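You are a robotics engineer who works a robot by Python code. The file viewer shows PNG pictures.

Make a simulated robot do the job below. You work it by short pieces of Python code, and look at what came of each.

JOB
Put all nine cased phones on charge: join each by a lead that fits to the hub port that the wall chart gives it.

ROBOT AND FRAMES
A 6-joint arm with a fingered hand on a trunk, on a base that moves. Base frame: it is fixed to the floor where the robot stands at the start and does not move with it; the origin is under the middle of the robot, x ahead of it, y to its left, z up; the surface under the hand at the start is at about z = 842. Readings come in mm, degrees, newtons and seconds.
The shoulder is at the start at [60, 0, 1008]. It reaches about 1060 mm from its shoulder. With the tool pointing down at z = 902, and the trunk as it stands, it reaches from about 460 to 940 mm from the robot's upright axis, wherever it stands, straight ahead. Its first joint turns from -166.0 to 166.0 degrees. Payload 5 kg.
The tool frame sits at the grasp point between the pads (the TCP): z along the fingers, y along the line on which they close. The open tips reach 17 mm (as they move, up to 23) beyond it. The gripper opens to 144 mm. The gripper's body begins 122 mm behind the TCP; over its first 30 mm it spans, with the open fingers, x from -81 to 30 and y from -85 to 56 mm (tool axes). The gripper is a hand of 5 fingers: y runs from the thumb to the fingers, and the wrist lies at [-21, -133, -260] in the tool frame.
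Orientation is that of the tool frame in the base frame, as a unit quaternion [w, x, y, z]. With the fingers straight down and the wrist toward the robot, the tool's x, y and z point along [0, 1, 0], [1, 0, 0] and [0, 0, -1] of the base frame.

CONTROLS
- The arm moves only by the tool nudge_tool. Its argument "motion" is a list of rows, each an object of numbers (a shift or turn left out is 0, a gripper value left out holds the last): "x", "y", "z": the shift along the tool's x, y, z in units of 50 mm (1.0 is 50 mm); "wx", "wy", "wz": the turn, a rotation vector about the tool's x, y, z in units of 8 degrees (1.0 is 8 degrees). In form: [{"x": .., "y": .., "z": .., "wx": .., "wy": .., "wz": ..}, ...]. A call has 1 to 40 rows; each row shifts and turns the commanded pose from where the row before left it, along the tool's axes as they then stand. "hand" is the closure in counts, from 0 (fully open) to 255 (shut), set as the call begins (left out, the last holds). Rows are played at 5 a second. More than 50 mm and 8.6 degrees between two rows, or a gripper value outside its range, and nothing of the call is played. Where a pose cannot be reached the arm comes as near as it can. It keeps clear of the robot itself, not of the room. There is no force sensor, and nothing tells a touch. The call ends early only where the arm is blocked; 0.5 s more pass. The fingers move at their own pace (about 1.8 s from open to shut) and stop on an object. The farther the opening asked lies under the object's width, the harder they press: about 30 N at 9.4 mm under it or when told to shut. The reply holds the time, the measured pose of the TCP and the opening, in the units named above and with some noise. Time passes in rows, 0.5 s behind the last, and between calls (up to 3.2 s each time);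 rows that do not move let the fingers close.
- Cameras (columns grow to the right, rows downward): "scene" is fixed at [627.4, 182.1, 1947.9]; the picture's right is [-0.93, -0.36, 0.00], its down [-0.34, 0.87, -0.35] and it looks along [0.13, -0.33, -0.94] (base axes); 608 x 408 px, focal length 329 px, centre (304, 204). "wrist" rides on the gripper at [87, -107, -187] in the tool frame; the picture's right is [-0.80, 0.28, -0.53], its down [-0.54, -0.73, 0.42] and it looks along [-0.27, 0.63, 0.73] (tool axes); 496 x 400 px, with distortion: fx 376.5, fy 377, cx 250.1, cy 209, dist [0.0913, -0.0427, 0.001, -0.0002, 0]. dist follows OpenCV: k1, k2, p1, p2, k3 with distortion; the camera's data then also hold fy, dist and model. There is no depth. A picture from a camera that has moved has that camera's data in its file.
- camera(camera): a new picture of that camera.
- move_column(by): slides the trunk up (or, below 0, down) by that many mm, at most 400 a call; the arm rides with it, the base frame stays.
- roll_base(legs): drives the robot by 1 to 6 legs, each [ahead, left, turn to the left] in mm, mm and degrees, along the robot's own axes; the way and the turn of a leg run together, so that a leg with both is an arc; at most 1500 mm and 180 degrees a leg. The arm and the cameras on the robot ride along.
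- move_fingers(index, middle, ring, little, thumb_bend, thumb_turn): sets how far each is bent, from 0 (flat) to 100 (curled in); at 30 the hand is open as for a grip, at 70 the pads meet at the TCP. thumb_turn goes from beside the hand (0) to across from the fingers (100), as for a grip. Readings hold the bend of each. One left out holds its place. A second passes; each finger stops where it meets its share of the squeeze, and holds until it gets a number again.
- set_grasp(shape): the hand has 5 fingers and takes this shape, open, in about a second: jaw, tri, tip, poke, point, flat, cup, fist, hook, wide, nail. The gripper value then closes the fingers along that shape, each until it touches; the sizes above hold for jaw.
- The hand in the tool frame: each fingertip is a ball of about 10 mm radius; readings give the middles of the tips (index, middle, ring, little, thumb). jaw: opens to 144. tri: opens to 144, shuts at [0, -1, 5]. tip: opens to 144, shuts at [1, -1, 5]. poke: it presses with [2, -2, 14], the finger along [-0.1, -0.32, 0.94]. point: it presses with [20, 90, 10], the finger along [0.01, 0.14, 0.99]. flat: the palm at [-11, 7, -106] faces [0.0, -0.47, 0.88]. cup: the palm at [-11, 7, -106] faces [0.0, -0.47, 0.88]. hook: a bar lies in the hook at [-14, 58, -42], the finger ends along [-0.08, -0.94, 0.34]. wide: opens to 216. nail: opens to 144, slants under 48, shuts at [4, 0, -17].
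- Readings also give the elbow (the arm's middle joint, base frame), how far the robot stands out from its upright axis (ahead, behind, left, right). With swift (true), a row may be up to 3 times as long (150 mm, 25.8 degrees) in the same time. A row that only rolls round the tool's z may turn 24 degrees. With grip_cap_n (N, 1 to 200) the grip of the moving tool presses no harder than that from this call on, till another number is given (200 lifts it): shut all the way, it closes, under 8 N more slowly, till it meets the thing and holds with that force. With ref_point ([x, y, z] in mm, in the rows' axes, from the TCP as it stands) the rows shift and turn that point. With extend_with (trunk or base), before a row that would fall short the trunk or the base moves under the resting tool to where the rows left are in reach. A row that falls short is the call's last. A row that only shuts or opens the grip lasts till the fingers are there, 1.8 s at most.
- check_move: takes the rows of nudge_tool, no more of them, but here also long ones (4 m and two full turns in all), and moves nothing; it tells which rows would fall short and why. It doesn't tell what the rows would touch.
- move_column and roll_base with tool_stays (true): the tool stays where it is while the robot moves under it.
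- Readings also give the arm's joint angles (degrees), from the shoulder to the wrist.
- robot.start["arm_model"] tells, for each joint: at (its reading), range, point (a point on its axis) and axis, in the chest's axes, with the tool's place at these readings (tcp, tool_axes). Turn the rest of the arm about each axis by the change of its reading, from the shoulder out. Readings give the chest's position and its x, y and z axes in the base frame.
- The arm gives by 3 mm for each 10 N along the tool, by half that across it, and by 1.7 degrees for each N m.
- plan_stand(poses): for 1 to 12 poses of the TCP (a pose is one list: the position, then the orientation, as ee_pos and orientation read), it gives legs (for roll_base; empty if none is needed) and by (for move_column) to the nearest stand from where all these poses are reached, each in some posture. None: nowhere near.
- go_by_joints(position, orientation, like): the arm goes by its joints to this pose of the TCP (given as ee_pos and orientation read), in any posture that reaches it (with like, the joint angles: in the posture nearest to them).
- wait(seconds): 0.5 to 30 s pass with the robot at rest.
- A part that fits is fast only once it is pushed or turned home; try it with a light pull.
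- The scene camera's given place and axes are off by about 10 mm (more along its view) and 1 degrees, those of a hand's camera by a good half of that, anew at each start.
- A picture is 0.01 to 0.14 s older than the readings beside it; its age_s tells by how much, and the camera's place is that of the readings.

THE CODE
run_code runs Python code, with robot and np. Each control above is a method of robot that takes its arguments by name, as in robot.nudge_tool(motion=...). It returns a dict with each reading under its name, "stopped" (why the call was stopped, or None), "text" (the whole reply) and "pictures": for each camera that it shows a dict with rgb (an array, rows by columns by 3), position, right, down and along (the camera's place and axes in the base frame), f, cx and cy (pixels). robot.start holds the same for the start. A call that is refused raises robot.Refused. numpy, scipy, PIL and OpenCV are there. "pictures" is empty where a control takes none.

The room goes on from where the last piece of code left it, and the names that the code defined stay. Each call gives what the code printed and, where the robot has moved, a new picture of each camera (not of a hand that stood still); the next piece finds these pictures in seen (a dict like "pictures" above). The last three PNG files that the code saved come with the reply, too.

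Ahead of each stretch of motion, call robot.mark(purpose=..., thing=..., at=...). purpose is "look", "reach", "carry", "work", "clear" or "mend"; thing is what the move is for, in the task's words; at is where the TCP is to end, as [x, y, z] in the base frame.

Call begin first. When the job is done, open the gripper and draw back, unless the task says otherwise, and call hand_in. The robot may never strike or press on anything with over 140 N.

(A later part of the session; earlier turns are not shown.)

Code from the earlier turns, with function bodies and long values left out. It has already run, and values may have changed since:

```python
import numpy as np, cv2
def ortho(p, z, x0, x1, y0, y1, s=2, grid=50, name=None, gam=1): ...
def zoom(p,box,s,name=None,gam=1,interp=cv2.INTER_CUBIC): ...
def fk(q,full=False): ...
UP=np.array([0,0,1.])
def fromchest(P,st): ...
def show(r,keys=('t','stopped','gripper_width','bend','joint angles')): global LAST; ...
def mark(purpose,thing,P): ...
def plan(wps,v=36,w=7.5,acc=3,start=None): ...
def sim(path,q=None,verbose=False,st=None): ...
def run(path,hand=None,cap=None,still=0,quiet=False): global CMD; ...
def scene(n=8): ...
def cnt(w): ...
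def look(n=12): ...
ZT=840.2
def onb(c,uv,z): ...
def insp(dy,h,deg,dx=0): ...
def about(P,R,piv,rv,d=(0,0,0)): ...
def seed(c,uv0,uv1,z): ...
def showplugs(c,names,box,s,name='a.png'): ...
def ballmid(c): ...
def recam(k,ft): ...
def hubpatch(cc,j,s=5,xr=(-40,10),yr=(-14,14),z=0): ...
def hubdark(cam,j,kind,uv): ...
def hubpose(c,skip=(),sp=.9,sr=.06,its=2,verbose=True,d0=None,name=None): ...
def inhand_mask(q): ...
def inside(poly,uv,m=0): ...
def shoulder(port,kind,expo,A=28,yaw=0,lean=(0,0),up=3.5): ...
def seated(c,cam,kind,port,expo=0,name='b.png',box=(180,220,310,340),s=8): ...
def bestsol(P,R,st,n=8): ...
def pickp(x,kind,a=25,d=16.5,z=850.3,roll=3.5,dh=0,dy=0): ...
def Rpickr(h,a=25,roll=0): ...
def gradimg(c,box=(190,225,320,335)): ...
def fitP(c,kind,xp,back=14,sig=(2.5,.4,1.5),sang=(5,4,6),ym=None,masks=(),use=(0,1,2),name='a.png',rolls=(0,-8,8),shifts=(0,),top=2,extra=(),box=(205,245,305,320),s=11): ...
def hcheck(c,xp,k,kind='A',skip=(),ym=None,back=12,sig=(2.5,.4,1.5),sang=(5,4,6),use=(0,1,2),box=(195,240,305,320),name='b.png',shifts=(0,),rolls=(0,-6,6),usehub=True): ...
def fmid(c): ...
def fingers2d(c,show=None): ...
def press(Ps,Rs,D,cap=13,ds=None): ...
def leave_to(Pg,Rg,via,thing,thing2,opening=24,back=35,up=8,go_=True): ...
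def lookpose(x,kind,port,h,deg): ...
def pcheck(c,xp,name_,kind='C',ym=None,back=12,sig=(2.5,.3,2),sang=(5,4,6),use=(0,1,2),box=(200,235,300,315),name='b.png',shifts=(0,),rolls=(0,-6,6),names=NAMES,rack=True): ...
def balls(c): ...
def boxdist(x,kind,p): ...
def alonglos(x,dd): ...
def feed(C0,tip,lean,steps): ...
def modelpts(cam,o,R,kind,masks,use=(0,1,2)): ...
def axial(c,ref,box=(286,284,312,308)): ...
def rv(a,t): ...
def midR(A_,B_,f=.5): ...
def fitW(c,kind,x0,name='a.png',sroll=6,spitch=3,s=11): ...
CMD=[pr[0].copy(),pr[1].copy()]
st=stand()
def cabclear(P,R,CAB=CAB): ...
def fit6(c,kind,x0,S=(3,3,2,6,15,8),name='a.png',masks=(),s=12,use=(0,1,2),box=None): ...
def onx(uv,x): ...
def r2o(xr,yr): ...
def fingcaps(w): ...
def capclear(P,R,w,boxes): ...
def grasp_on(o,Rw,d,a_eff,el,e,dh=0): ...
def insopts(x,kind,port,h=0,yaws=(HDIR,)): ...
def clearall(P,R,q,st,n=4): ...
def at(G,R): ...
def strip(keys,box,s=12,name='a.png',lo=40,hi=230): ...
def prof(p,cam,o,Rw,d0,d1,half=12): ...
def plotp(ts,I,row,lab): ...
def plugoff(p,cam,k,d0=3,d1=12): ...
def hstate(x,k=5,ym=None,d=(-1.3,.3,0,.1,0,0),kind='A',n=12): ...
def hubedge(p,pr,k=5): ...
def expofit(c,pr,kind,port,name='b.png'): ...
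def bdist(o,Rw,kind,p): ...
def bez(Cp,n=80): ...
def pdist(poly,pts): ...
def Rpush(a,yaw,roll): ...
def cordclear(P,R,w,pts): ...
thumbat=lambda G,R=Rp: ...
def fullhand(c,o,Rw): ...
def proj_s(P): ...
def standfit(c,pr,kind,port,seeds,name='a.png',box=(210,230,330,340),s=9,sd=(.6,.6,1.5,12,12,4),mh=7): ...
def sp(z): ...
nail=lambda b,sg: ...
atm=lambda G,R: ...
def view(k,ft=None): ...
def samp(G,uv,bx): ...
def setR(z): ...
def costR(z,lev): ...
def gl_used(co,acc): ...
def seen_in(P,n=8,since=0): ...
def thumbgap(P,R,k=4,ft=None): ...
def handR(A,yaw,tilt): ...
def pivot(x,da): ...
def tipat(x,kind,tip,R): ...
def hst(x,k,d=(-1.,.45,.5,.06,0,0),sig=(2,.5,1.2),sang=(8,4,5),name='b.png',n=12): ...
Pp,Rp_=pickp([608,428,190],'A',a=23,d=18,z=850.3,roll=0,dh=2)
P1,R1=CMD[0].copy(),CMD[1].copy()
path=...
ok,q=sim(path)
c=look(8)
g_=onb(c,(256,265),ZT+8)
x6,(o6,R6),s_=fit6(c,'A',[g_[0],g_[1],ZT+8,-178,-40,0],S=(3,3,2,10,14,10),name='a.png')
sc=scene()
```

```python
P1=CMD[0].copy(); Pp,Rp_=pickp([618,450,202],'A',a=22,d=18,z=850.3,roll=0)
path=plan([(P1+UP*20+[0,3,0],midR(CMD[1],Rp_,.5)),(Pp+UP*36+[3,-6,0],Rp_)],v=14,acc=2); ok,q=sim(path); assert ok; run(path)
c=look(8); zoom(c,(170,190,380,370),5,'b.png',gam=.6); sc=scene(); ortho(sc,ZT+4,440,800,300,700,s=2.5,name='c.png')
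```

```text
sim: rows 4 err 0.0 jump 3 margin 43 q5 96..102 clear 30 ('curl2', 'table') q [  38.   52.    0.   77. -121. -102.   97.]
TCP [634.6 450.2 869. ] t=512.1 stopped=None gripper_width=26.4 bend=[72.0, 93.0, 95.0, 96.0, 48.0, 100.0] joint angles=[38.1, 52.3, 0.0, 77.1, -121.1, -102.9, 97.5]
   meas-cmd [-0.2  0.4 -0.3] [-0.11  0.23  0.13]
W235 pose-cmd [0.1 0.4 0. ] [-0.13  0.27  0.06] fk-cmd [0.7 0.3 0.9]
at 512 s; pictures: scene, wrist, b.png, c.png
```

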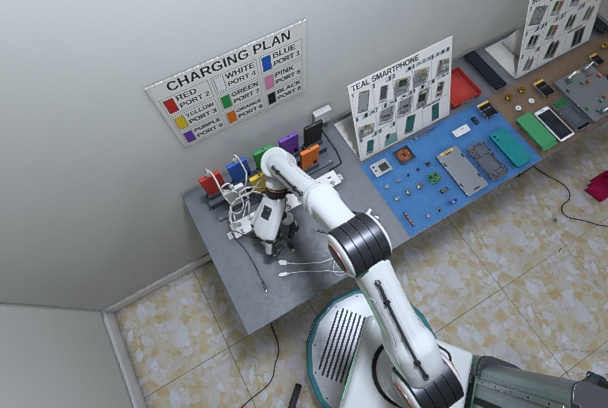

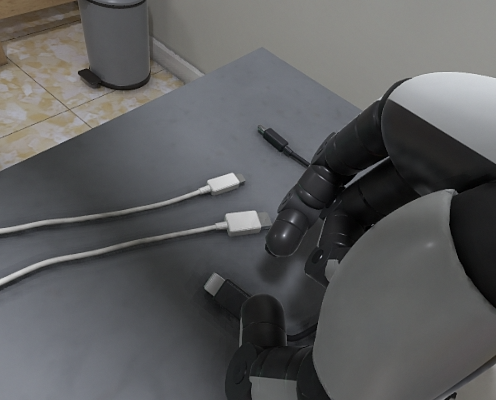

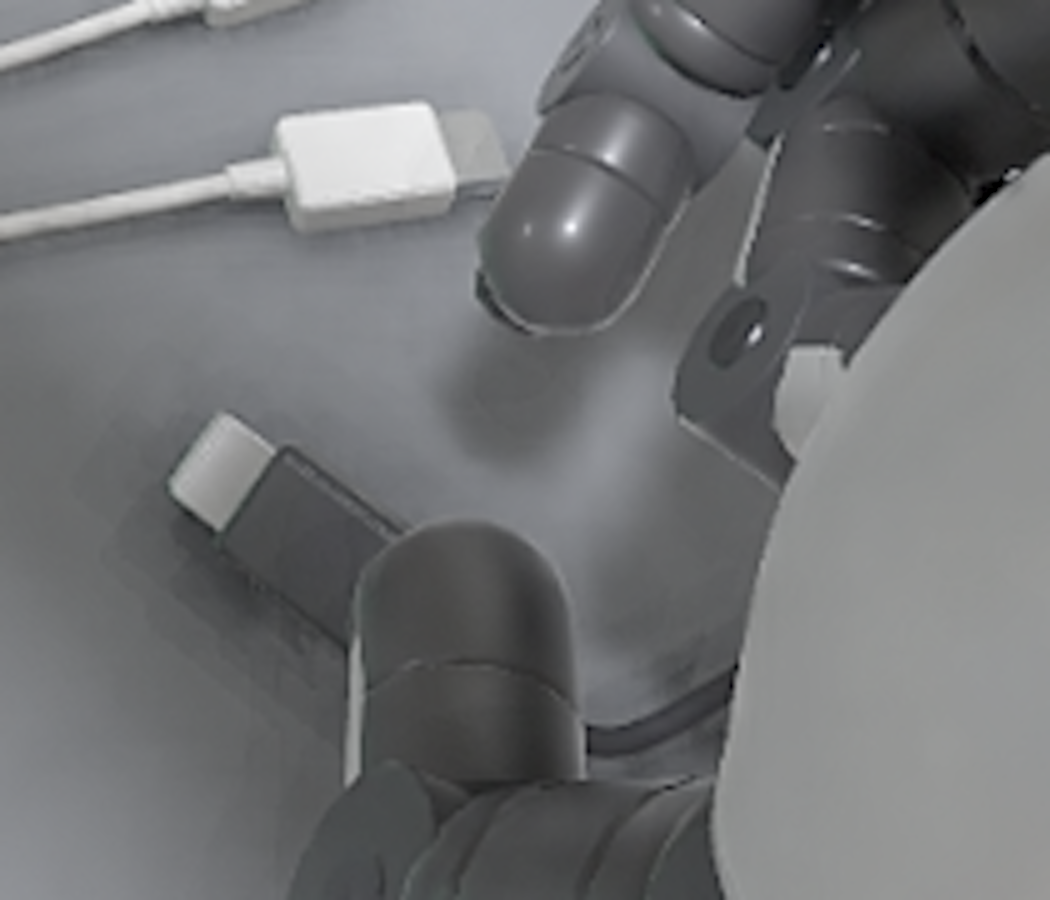

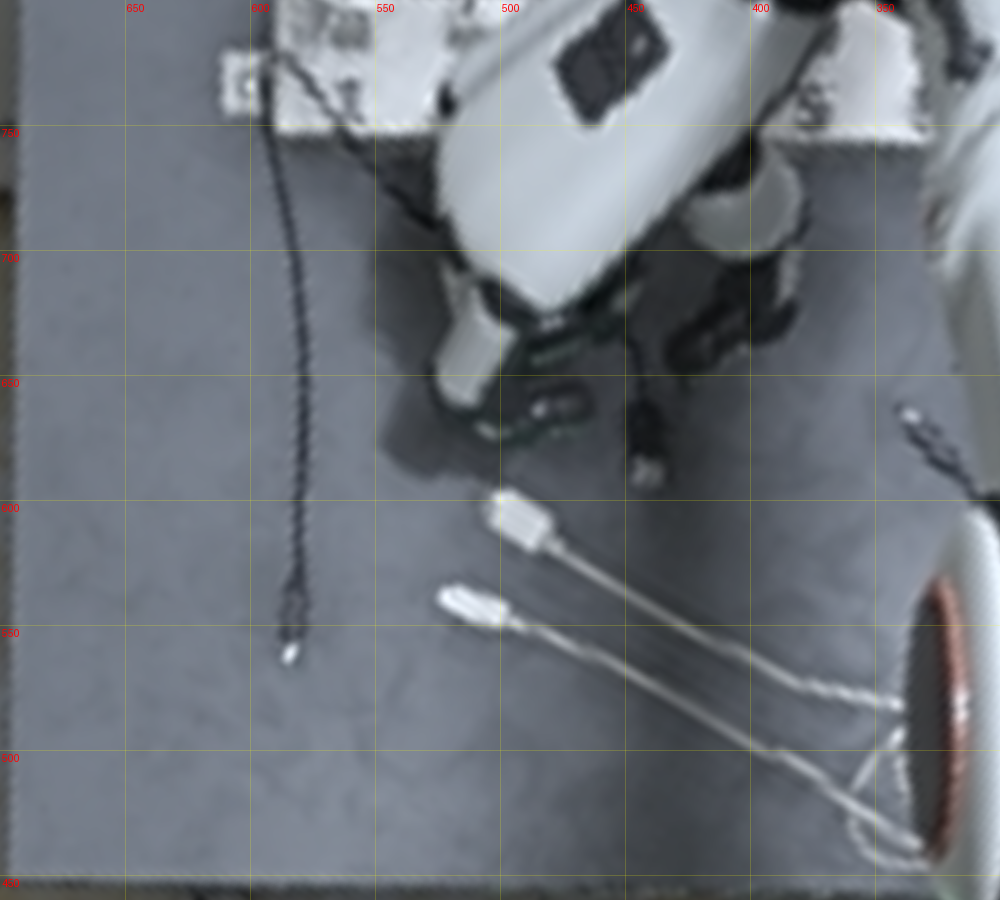

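```python
g_=onb(c,(220.5,288),ZT+8); x6,(o6,R6),s_=fit6(c,'A',[g_[0],g_[1],ZT+8,-180,-42,-4],S=(3,3,1,10,14,10),name='b.png')
Rf=Rpickr(182,22,0); ib=np.array(LAST['fingertips'][0]); G0=o6-R6[:,0]*13; G0[2]=0
pts=[G0+[0,3.5,873],G0+[0,4,866],G0+[0,6.5,862],G0+[0,9,858.5],G0+[0,9.5,856.8]]
Ws=[(p_-Rf@ib,Rf) for p_ in pts]
path=plan(Ws[:1],v=14,acc=2)+Ws[1:]; ok,q=sim(path); assert ok
mark('mend','hub plug of the black lead, pressed flat',Ws[-1][0]); run(path,still=1)
c=look(8); print(ballmid(c)); zoom(c,(200,190,380,340),6,'a.png',gam=.6)
```

```text
6-fit 53.7 [ 614.7  441.8  847.9 -179.2  -32.4   -2.3]
  sim: rows 8 err 0.0 jump 4 margin 43 q5 88..100 clear 19 ('curl', 'hub') q [  45.   50.    0.   87. -119.  -88.   95.]
TCP [626.  428.5 842.7] t=514.4 stopped=None gripper_width=26.9 bend=[72.0, 93.0, 95.0, 96.0, 48.0, 100.0] joint angles=[44.8, 49.4, 0.0, 87.3, -119.2, -87.9, 95.6]
   meas-cmd [-0.1  1.3  1.8] [-0.01  0.05  0.35]
W236 pose-cmd [0.5 0.5 2. ] [-0.01  0.01  0.23] fk-cmd [1.8 1.4 2.3]
(array([629.19, 451.33, 859.1 ]), array([631.63, 402.99, 860.49]))
at 516 s; pictures: scene, wrist, b.png, a.png
```

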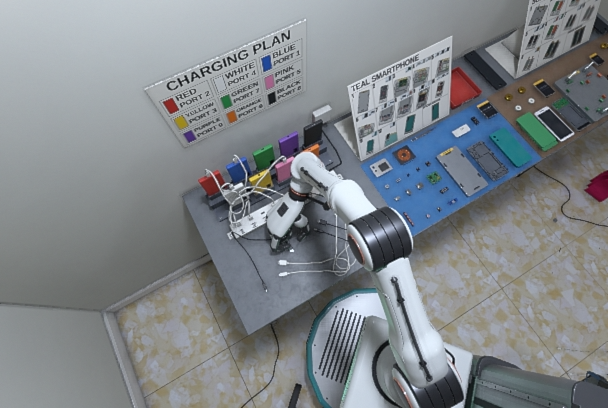

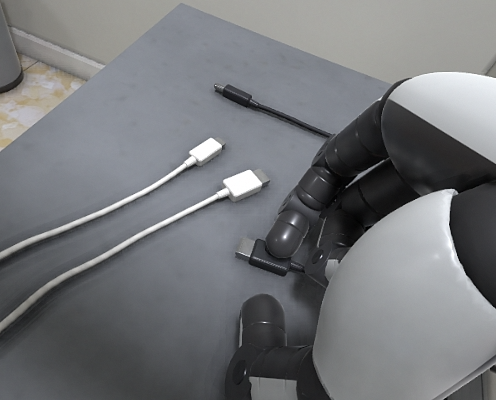

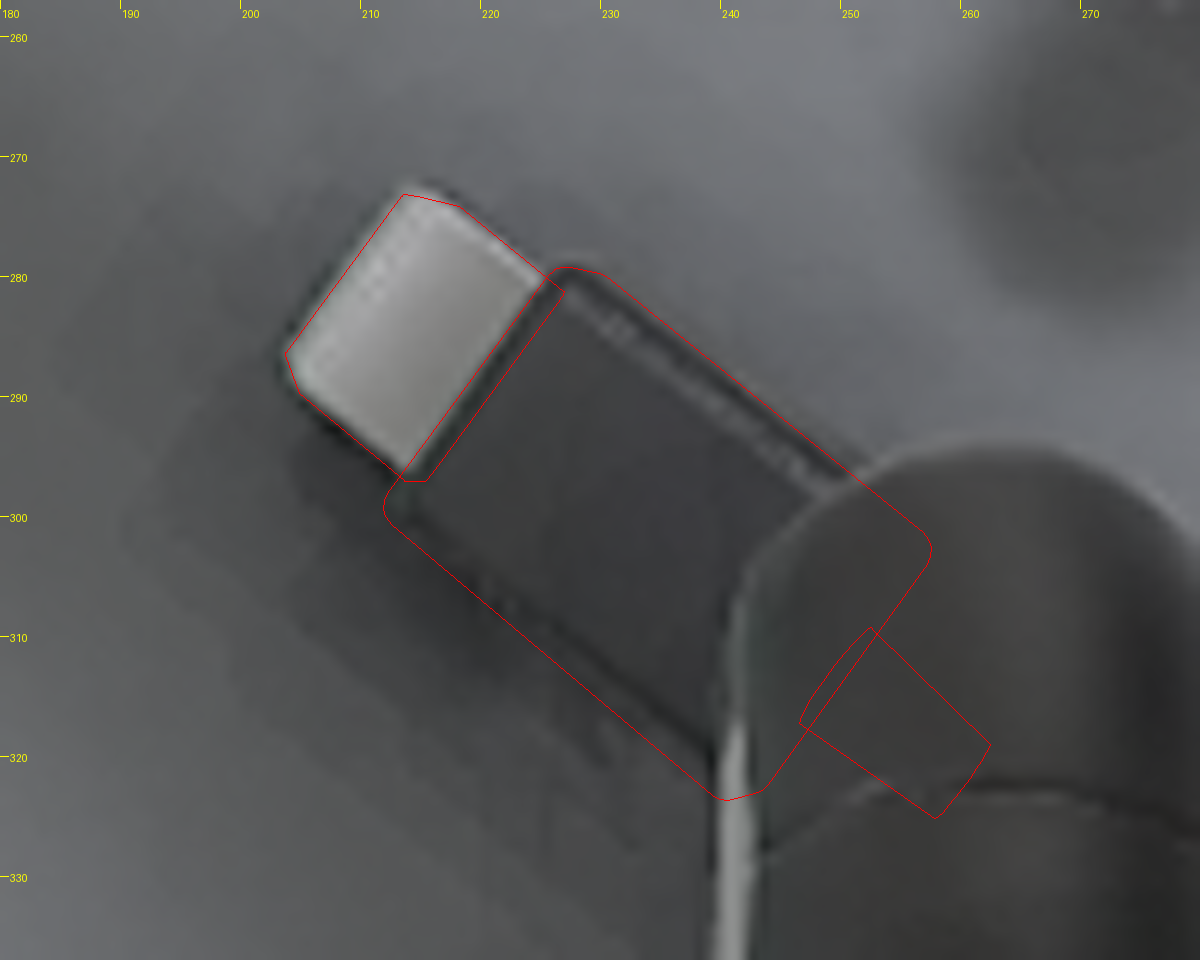

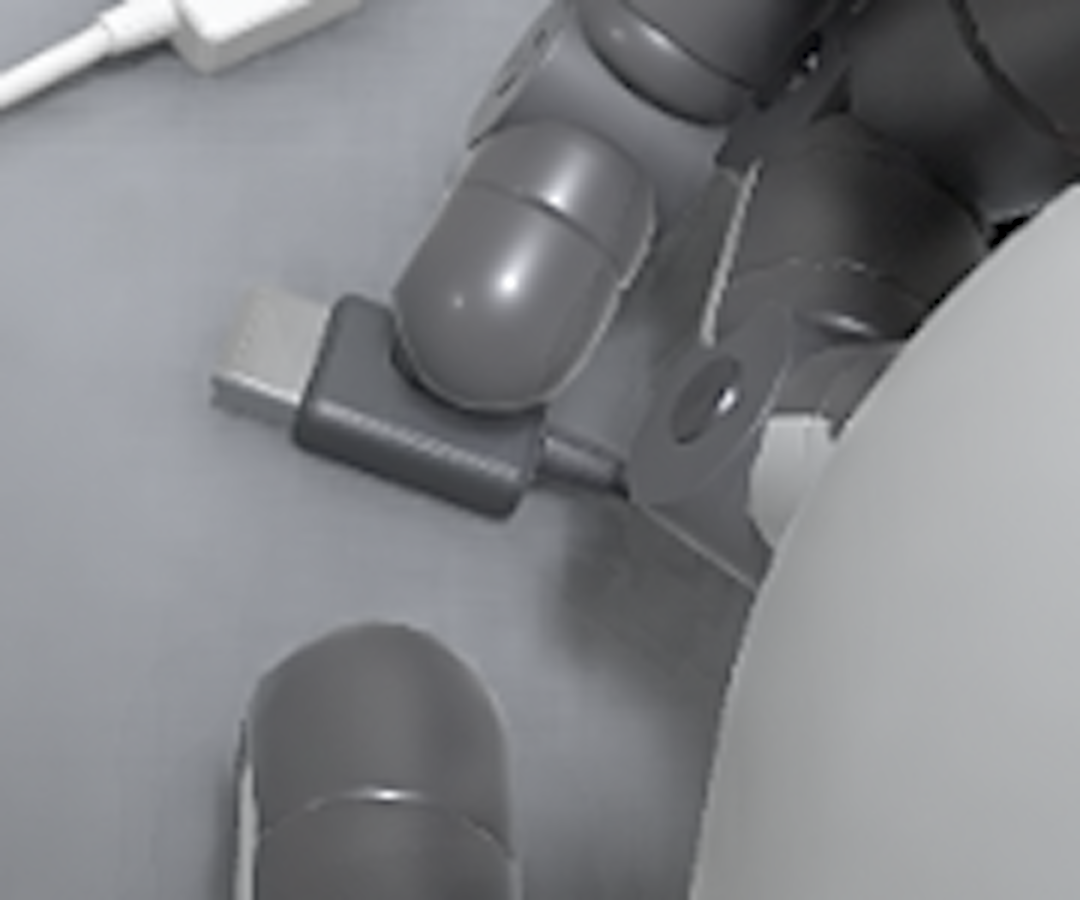

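```python
g_=onb(c,(252,251),ZT+4.2); xa5,(oa5,Ra5)=fitW(c,'A',[g_[0],g_[1],181,0,0],name='b.png',sroll=3,spitch=2)
Pp,Rp_=pickp(xa5,'A',a=23,d=18,z=850.3,roll=0,dh=2); P1,R1=CMD[0].copy(),CMD[1].copy()
run([(P1+UP*6,R1),(P1*.5+Pp*.5+UP*10.5,Rp_),(Pp+UP*13,Rp_),(Pp+UP*11,Rp_)])
c=look(8); print(ballmid(c))
x6,(o6,R6),s_=fit6(c,'A',[xa5[0],xa5[1],ZT+4.5,xa5[2],-5,0],S=(3,3,1,8,14,6),name='a.png')
```

```text
bench fit 67.1 [614.4 446.2 182.9   0.5  -0.2]
TCP [629.4 448.  844.2] t=517.3 stopped=None gripper_width=27.8 bend=[71.0, 93.0, 95.0, 96.0, 48.0, 100.0] joint angles=[42.3, 50.9, 0.0, 84.5, -118.8, -90.5, 97.9]
   meas-cmd [ 0.3  1.  -0.1] [0.02 0.27 0.11]
W237 pose-cmd [0.2 0.3 0.3] [-0.06  0.23  0.09] fk-cmd [1.7 0.9 0.5]
(array([630.85, 471.44, 858.7 ]), array([635.96, 422.9 , 862.18]))
   6-fit 66.5 [615.  447.5 843.9 182.5  -2.2   0.2]
at 517 s; pictures: scene, wrist, b.png, a.png
```

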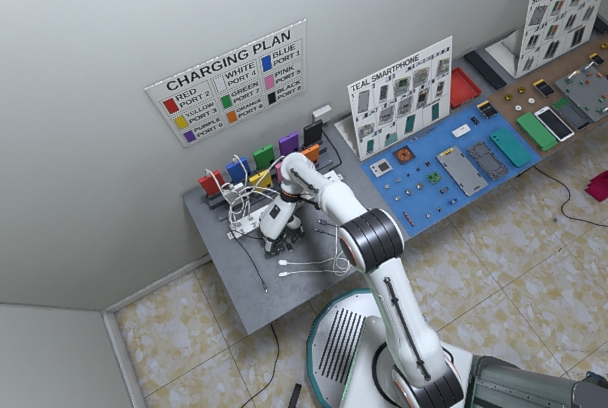

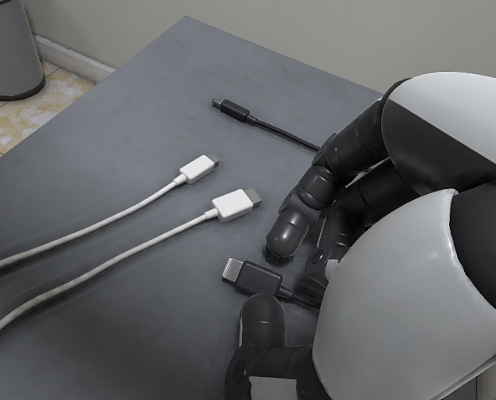

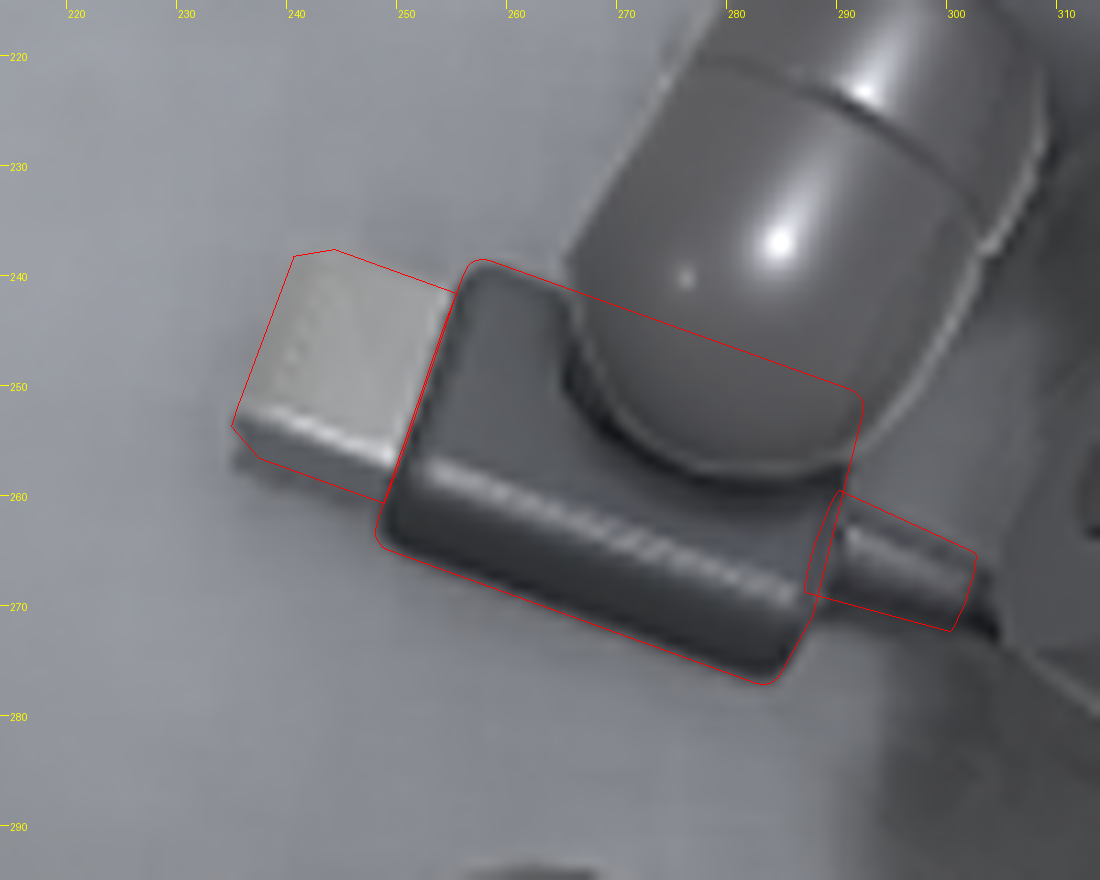

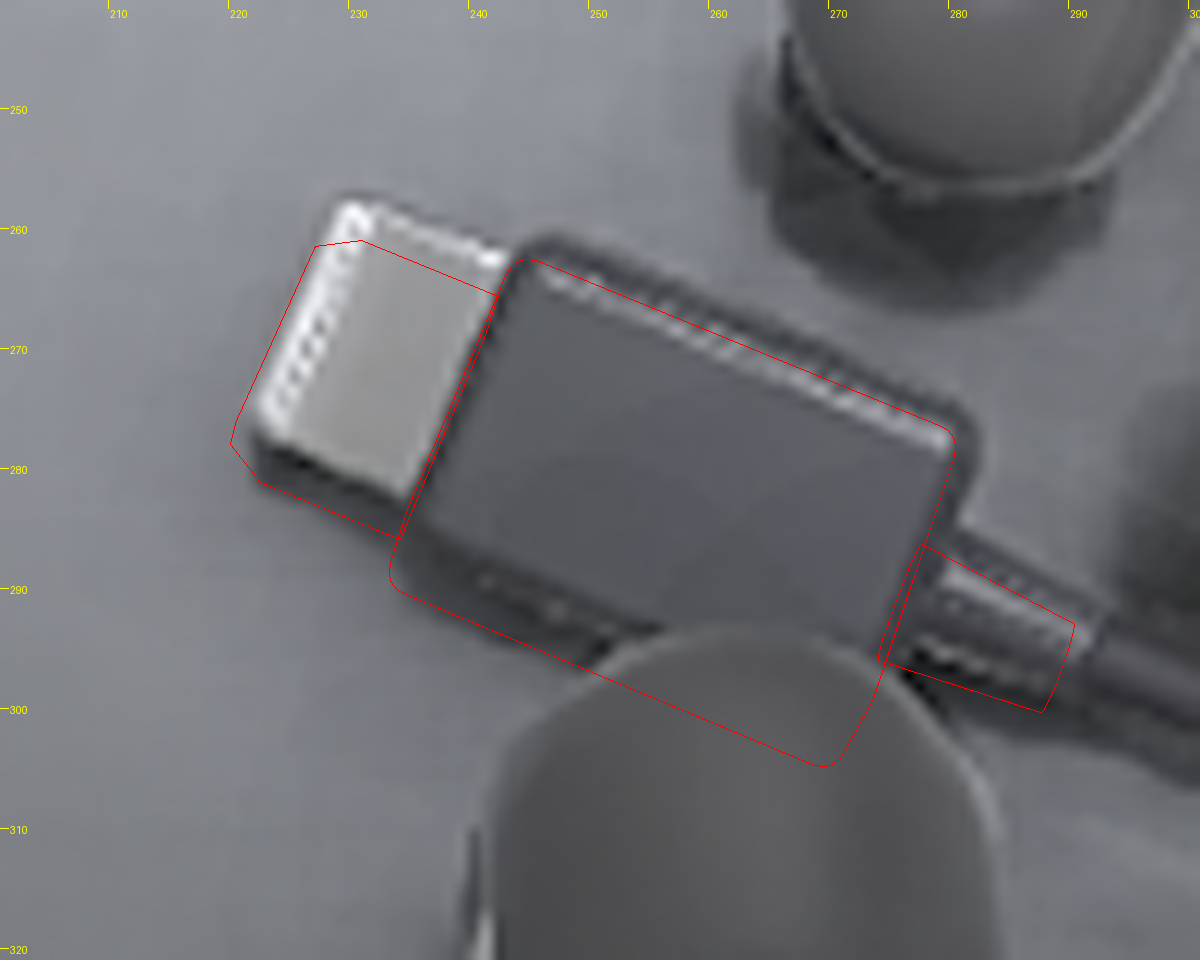

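```python
x6,(o6,R6),s_=fit6(c,'A',[615,445,ZT+7.5,182,-35,-3],S=(3,3,1,8,14,6),name='a.png')
```

```text
6-fit 74.9 [615.6 446.7 847.1 176.3 -38.1  -7.3]
at 517 s; pictures: a.png
```

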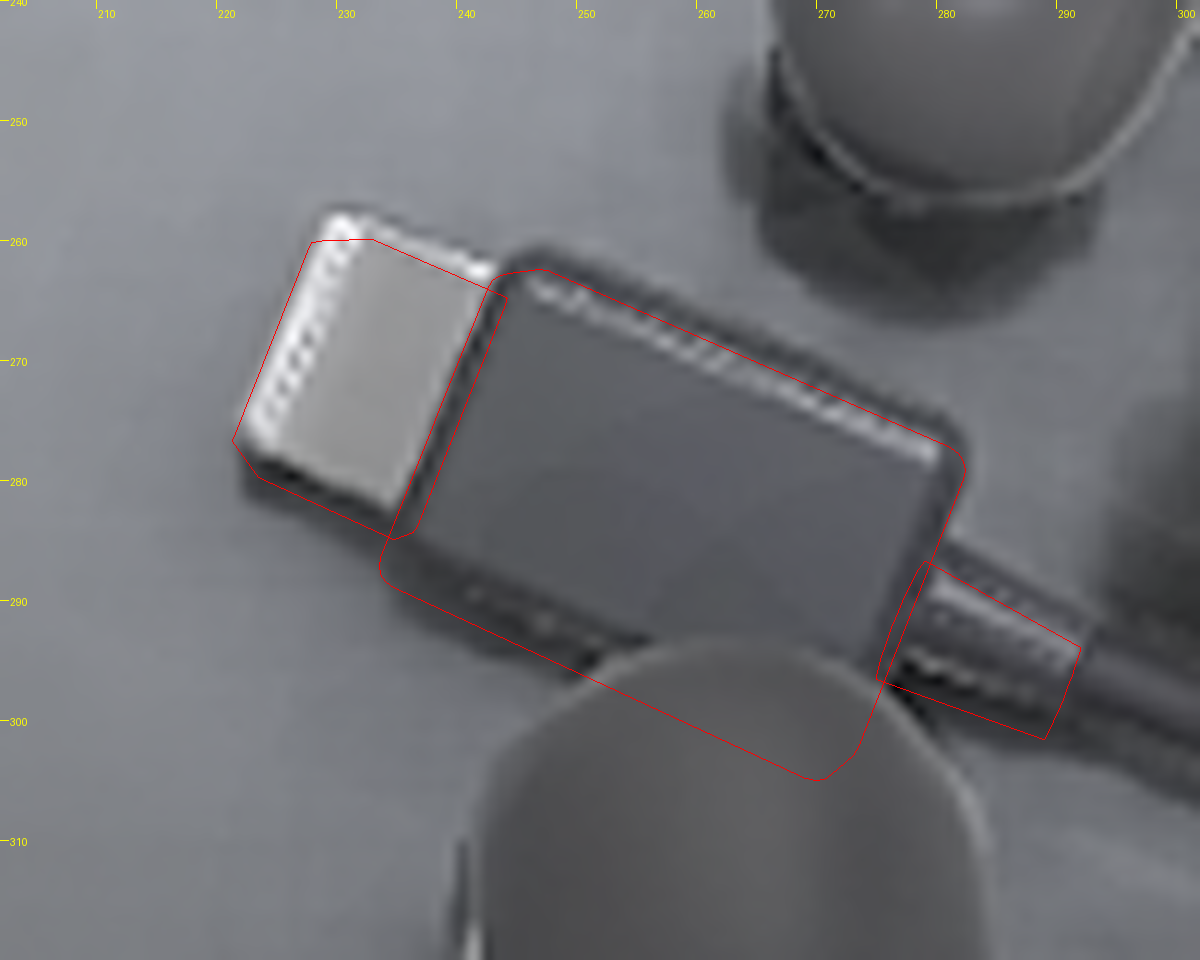

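```python
Rf=Rpickr(182,23,0); ib=np.array([3.8,19.8,-15.9])
pts=[[633.5,465,864],[633.5,459.5,865],[633.5,459,860],[633.5,459.3,856.5],[633.5,459.8,853.5],[633.5,460,851.5]]
path=[(np.array(p_)-Rf@ib,Rf) for p_ in pts]; ok,q=sim(path); assert ok
run(path,hand=cnt(19),still=1)
c=look(8); print(ballmid(c),np.round(LAST['fingertips'],1)[[0,4]])
x6,(o6,R6),s_=fit6(c,'A',[615,443,ZT+4.6,182,-5,0],S=(3,3,1,8,14,6),name='a.png')
```

```text
sim: rows 6 err 0.0 jump 2 margin 45 q5 88..89 clear 11 ('curl', 'hub') q [  44.   52.    0.   85. -119.  -88.   97.]
TCP [631.3 440.6 834. ] t=518.9 stopped=None gripper_width=18.2 bend=[72.0, 93.0, 96.0, 97.0, 49.0, 100.0] joint angles=[43.6, 51.6, 0.0, 84.8, -118.5, -88.8, 97.7]
   meas-cmd [-0.2  0.5 -1.4] [-0.14  0.38  0.05]
W238 pose-cmd [-0.3  0.3 -0.8] [-0.12  0.37  0.03] fk-cmd [1.5 0.4 0.7]
(array([633.2 , 460.21, 850.81]), array([636.68, 420.31, 852.4 ])) [[  4.   19.7 -16. ]
 [  2.7 -20.3 -18.2]]
   6-fit 70.1 [617.1 441.2 845.2 178.9 -14.1  -3.6]
at 519 s; pictures: scene, wrist, a.png
```

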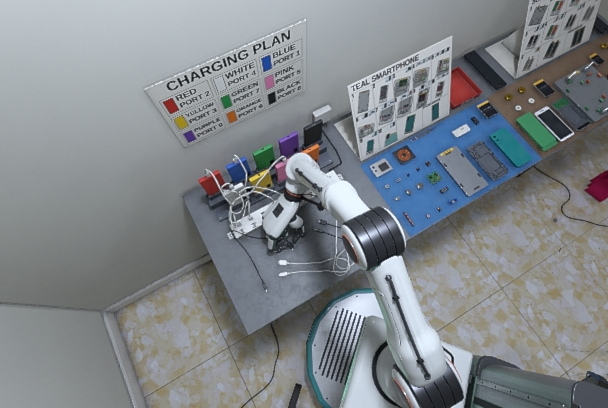

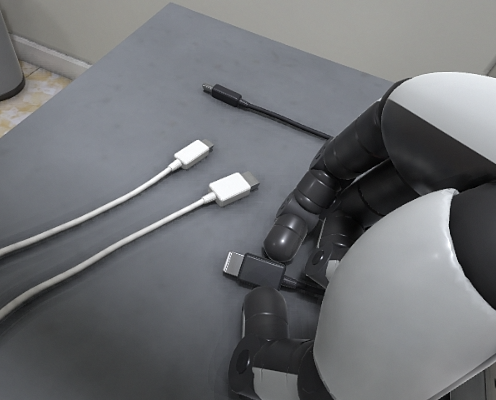

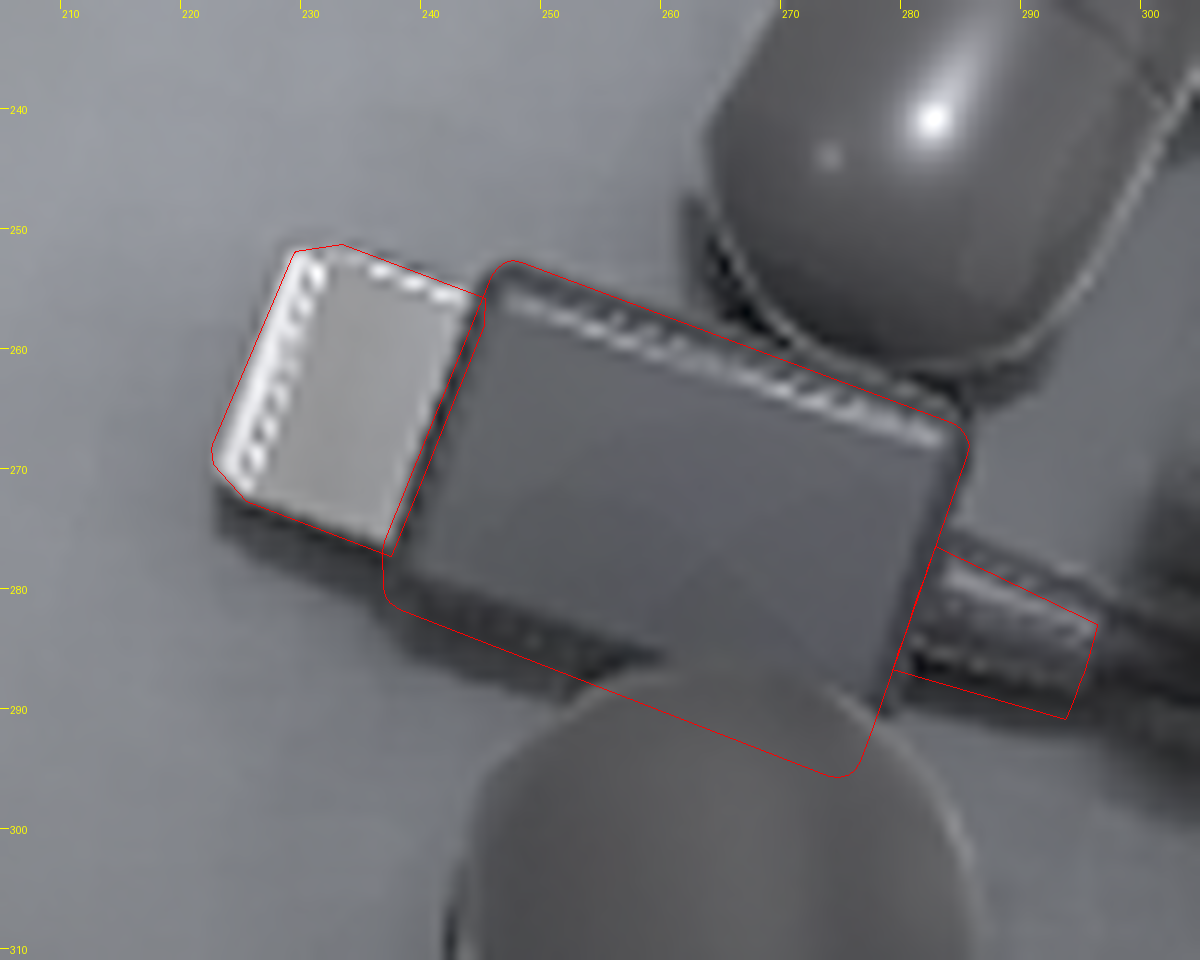

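```python
for rl,nm in ((-28,'a.png'),(-42,'b.png')):
    x6,(o6,R6),s_=fit6(c,'A',[616,440,ZT+7.5,180,rl,-3],S=(3,3,1,8,8,6),name=nm); print([round(float(bdist(o6,R6,'A',b)),1) for b in ballmid(c)])
```

```text
6-fit 77.7 [617.3 440.2 847.  179.2 -17.4  -8.2]
[12.0, 11.3]
   6-fit 78.9 [617.3 440.3 847.1 180.1 -40.2  -5.7]
[11.7, 12.9]
at 519 s; pictures: a.png, b.png
```

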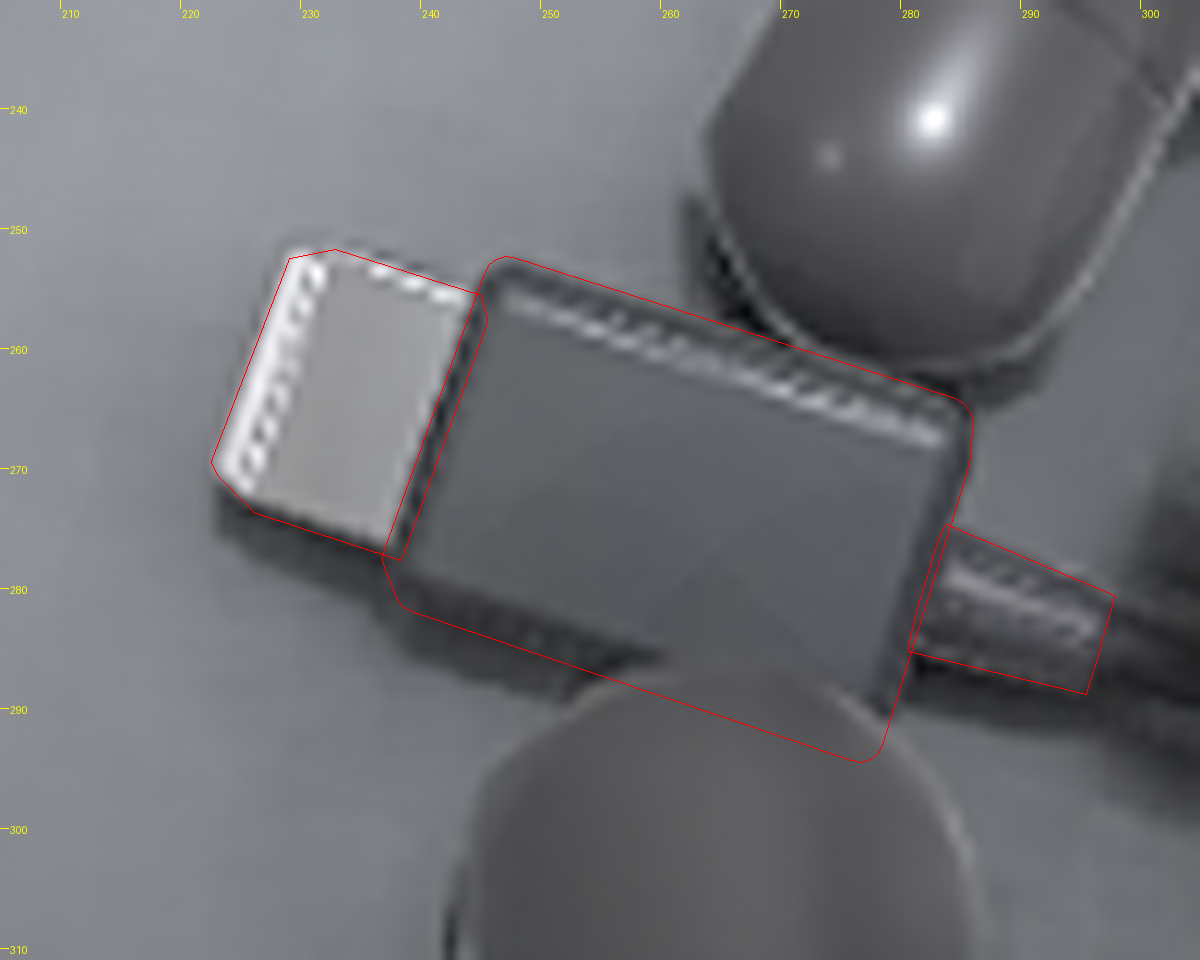

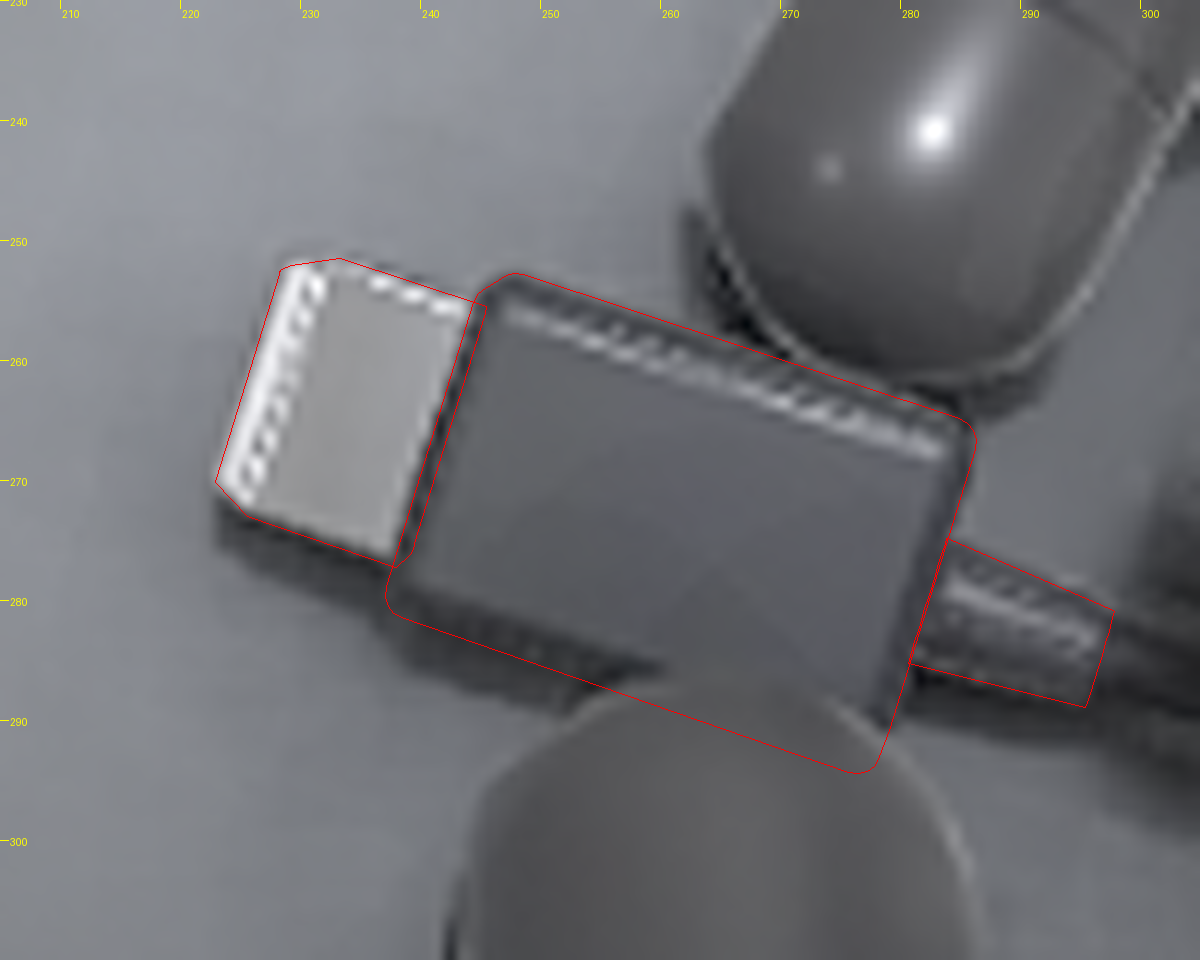

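```python
v=view('W235'); print([onb(v,uv,ZT+3).round(0).tolist() for uv in ((288,338),(296,338),(315,327))])
Pe,Re=pickp([606,380,226],'A',a=21,d=16.5,z=853,roll=0)
Pm,Rm=pickp([612,412,205],'A',a=22,d=16.5,z=853.5,roll=0)
path=plan([(Pm,Rm),(Pe,Re)],v=14,w=6,acc=2); ok,q=sim(path); print(clearall(Pe,Re,q,st,5)); print(fromchest(fk(q,True)[2],st).round(0))
```

```text
[[664.0, 449.0, 843.0], [668.0, 452.0, 843.0], [673.0, 466.0, 843.0]]
  sim: rows 9 err 0.0 jump 3 margin 31 q5 90..106 clear 13 ('curl', 'hub') q [  37.   55.    0.   77. -133. -106.   81.]
[(16, ('curl2', 'table'), [626.0, 456.0, 872.0]), (23, ('curl', 'table'), [659.0, 457.0, 879.0]), (24, ('knuckle', 'table'), [584.0, 437.0, 880.0]), (29, ('wr', 'front'), [774.0, 386.0, 1050.0]), (32, ('fore', 'front'), [791.0, 380.0, 1071.0])]
[[ 150.  365.  977.]
 [ 150.  365. 1149.]
 [ 462.  373. 1319.]
 [ 586.  376. 1259.]
 [ 791.  380. 1071.]
 [ 747.  395. 1018.]]
at 519 s; pictures: none, as the robot has not moved
```

```python
mark('mend','hub plug of the black lead, drawn straight',Pe)
run([tuple(CMD)],hand=255,cap=6)
run(path)
c1=look(4)
run([tuple(CMD)],hand=cnt(24))
c=look(8); print(ballmid(c),np.round(LAST['fingertips'],1)[[0,4]]); zoom(c1,(200,200,360,340),6,'b.png',gam=.6); zoom(c,(200,200,360,340),6,'a.png',gam=.6); sc=scene(); ortho(sc,ZT+4,440,800,300,700,s=2.5,name='c.png')
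```

```text
TCP [631.3 440.6 834.1] t=519.7 stopped=None gripper_width=12.9 bend=[74.0, 93.0, 95.0, 97.0, 53.0, 100.0] joint angles=[43.6, 51.6, 0.0, 84.9, -118.5, -88.7, 97.7]
   meas-cmd [-0.2  0.5 -1.3] [-0.11  0.27  0.04]
TCP [615.  390.8 835.5] t=522.1 stopped=None gripper_width=5.2 bend=[74.0, 100.0, 100.0, 100.0, 54.0, 100.0] joint angles=[37.4, 55.0, 0.0, 77.3, -133.0, -106.6, 80.8]
   meas-cmd [-0.5  0.7 -0.4] [0.1  0.12 0.08]
W239 pose-cmd [-0.6 -0.3 -0. ] [0.11 0.18 0.16] fk-cmd [0.8 0.3 0.7]
TCP [614.9 390.8 835.5] t=523.8 stopped=None gripper_width=24.6 bend=[72.0, 93.0, 96.0, 97.0, 48.0, 100.0] joint angles=[37.4, 55.1, 0.0, 77.2, -133.0, -106.7, 81.0]
   meas-cmd [-0.5  0.8 -0.4] [-0.05  0.29  0.08]
W240 pose-cmd [-0.7 -0.2 -0. ] [-0.02  0.31  0.09] fk-cmd [0.7 0.  0.5]
(array([599.62, 407.05, 852.43]), array([634.74, 376.62, 853.57])) [[  4.2  22.9 -16. ]
 [  2.4 -23.5 -18.1]]
at 524 s; pictures: scene, wrist, b.png, a.png, c.png
```

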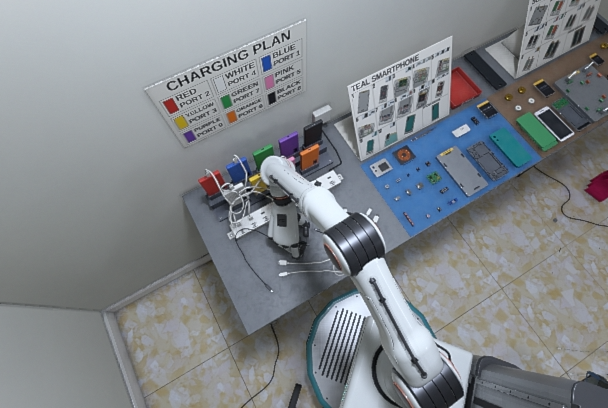

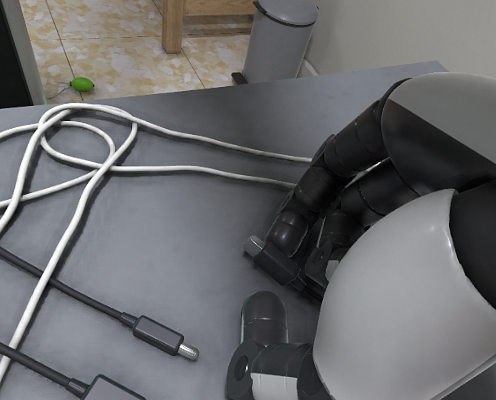

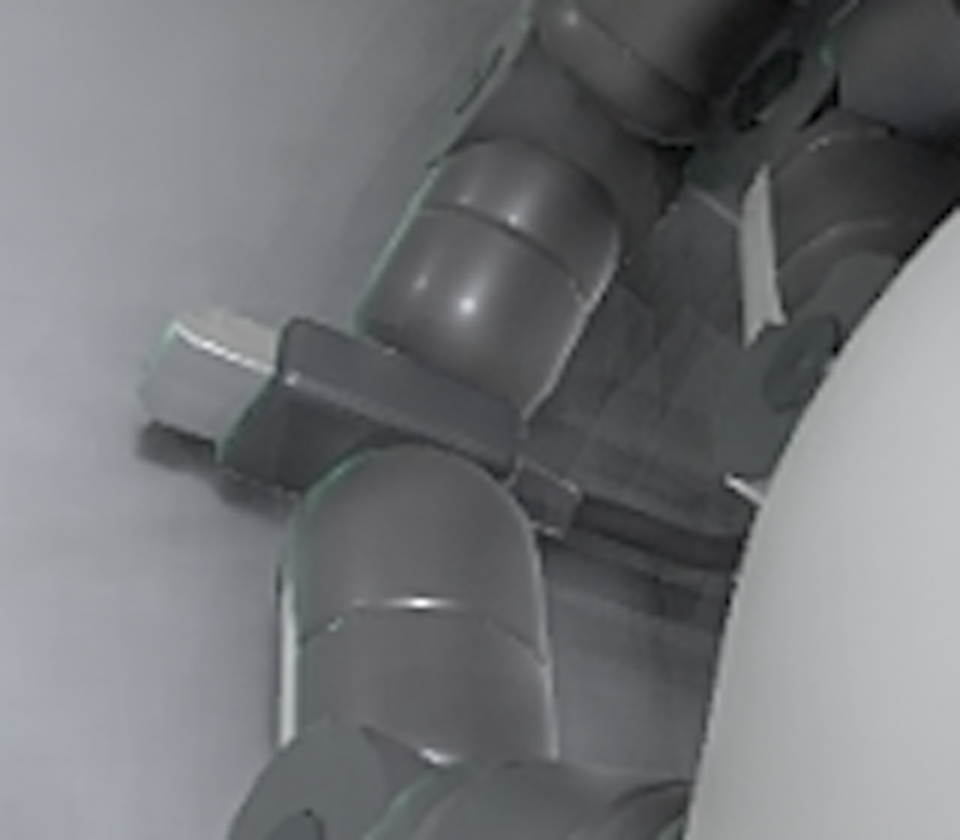

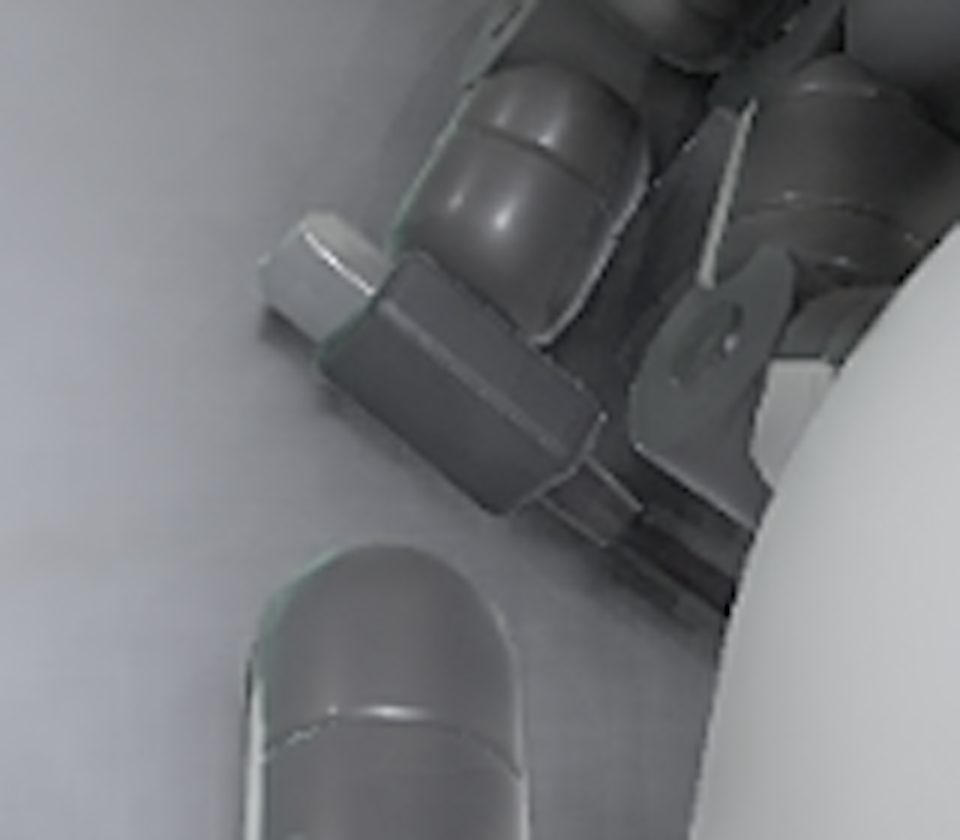

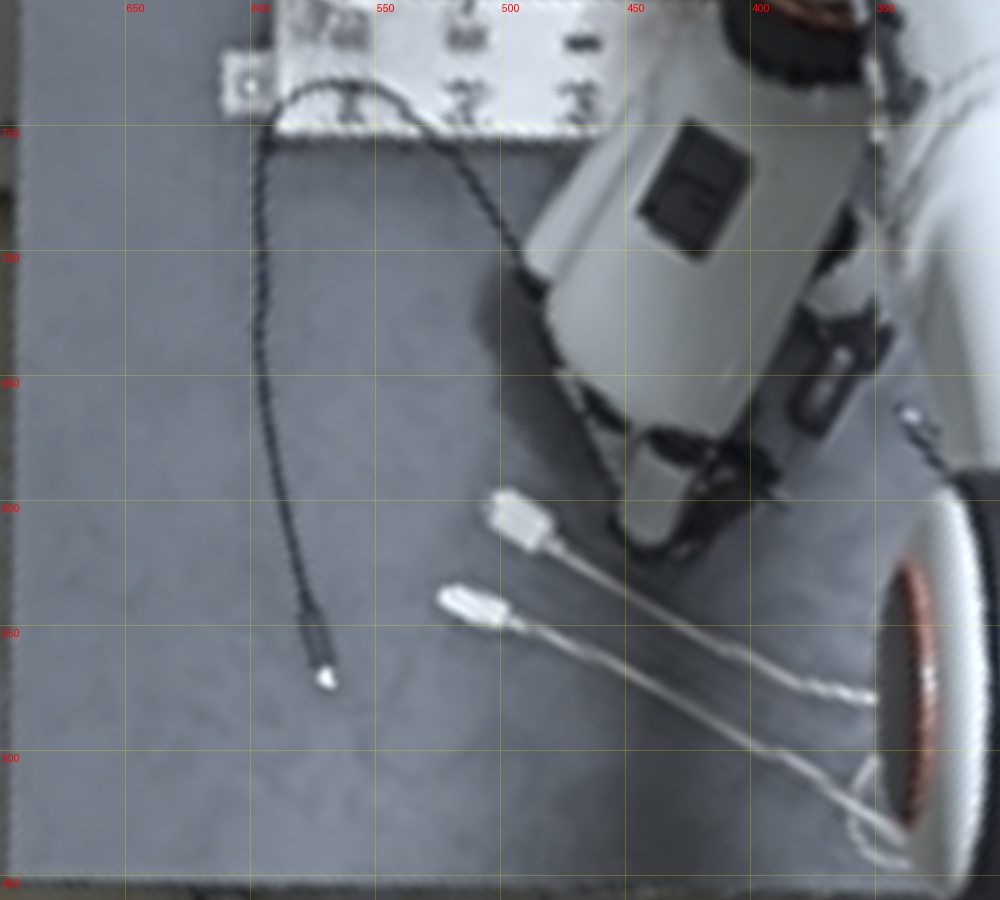

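```python
g_=onb(c,(261,252),ZT+8); x6,(o6,R6),s_=fit6(c,'A',[g_[0],g_[1],ZT+7.9,205,-90,0],S=(3,3,1,10,12,6),name='b.png'); print([round(float(bdist(o6,R6,'A',b)),1) for b in ballmid(c)],ballmid(c))
```

```text
6-fit 53.1 [600.1 393.6 848.8 209.3 -89.1   7.4]
[7.8, 27.7] (array([599.62, 407.05, 852.43]), array([634.74, 376.62, 853.57]))
at 524 s; pictures: b.png
```

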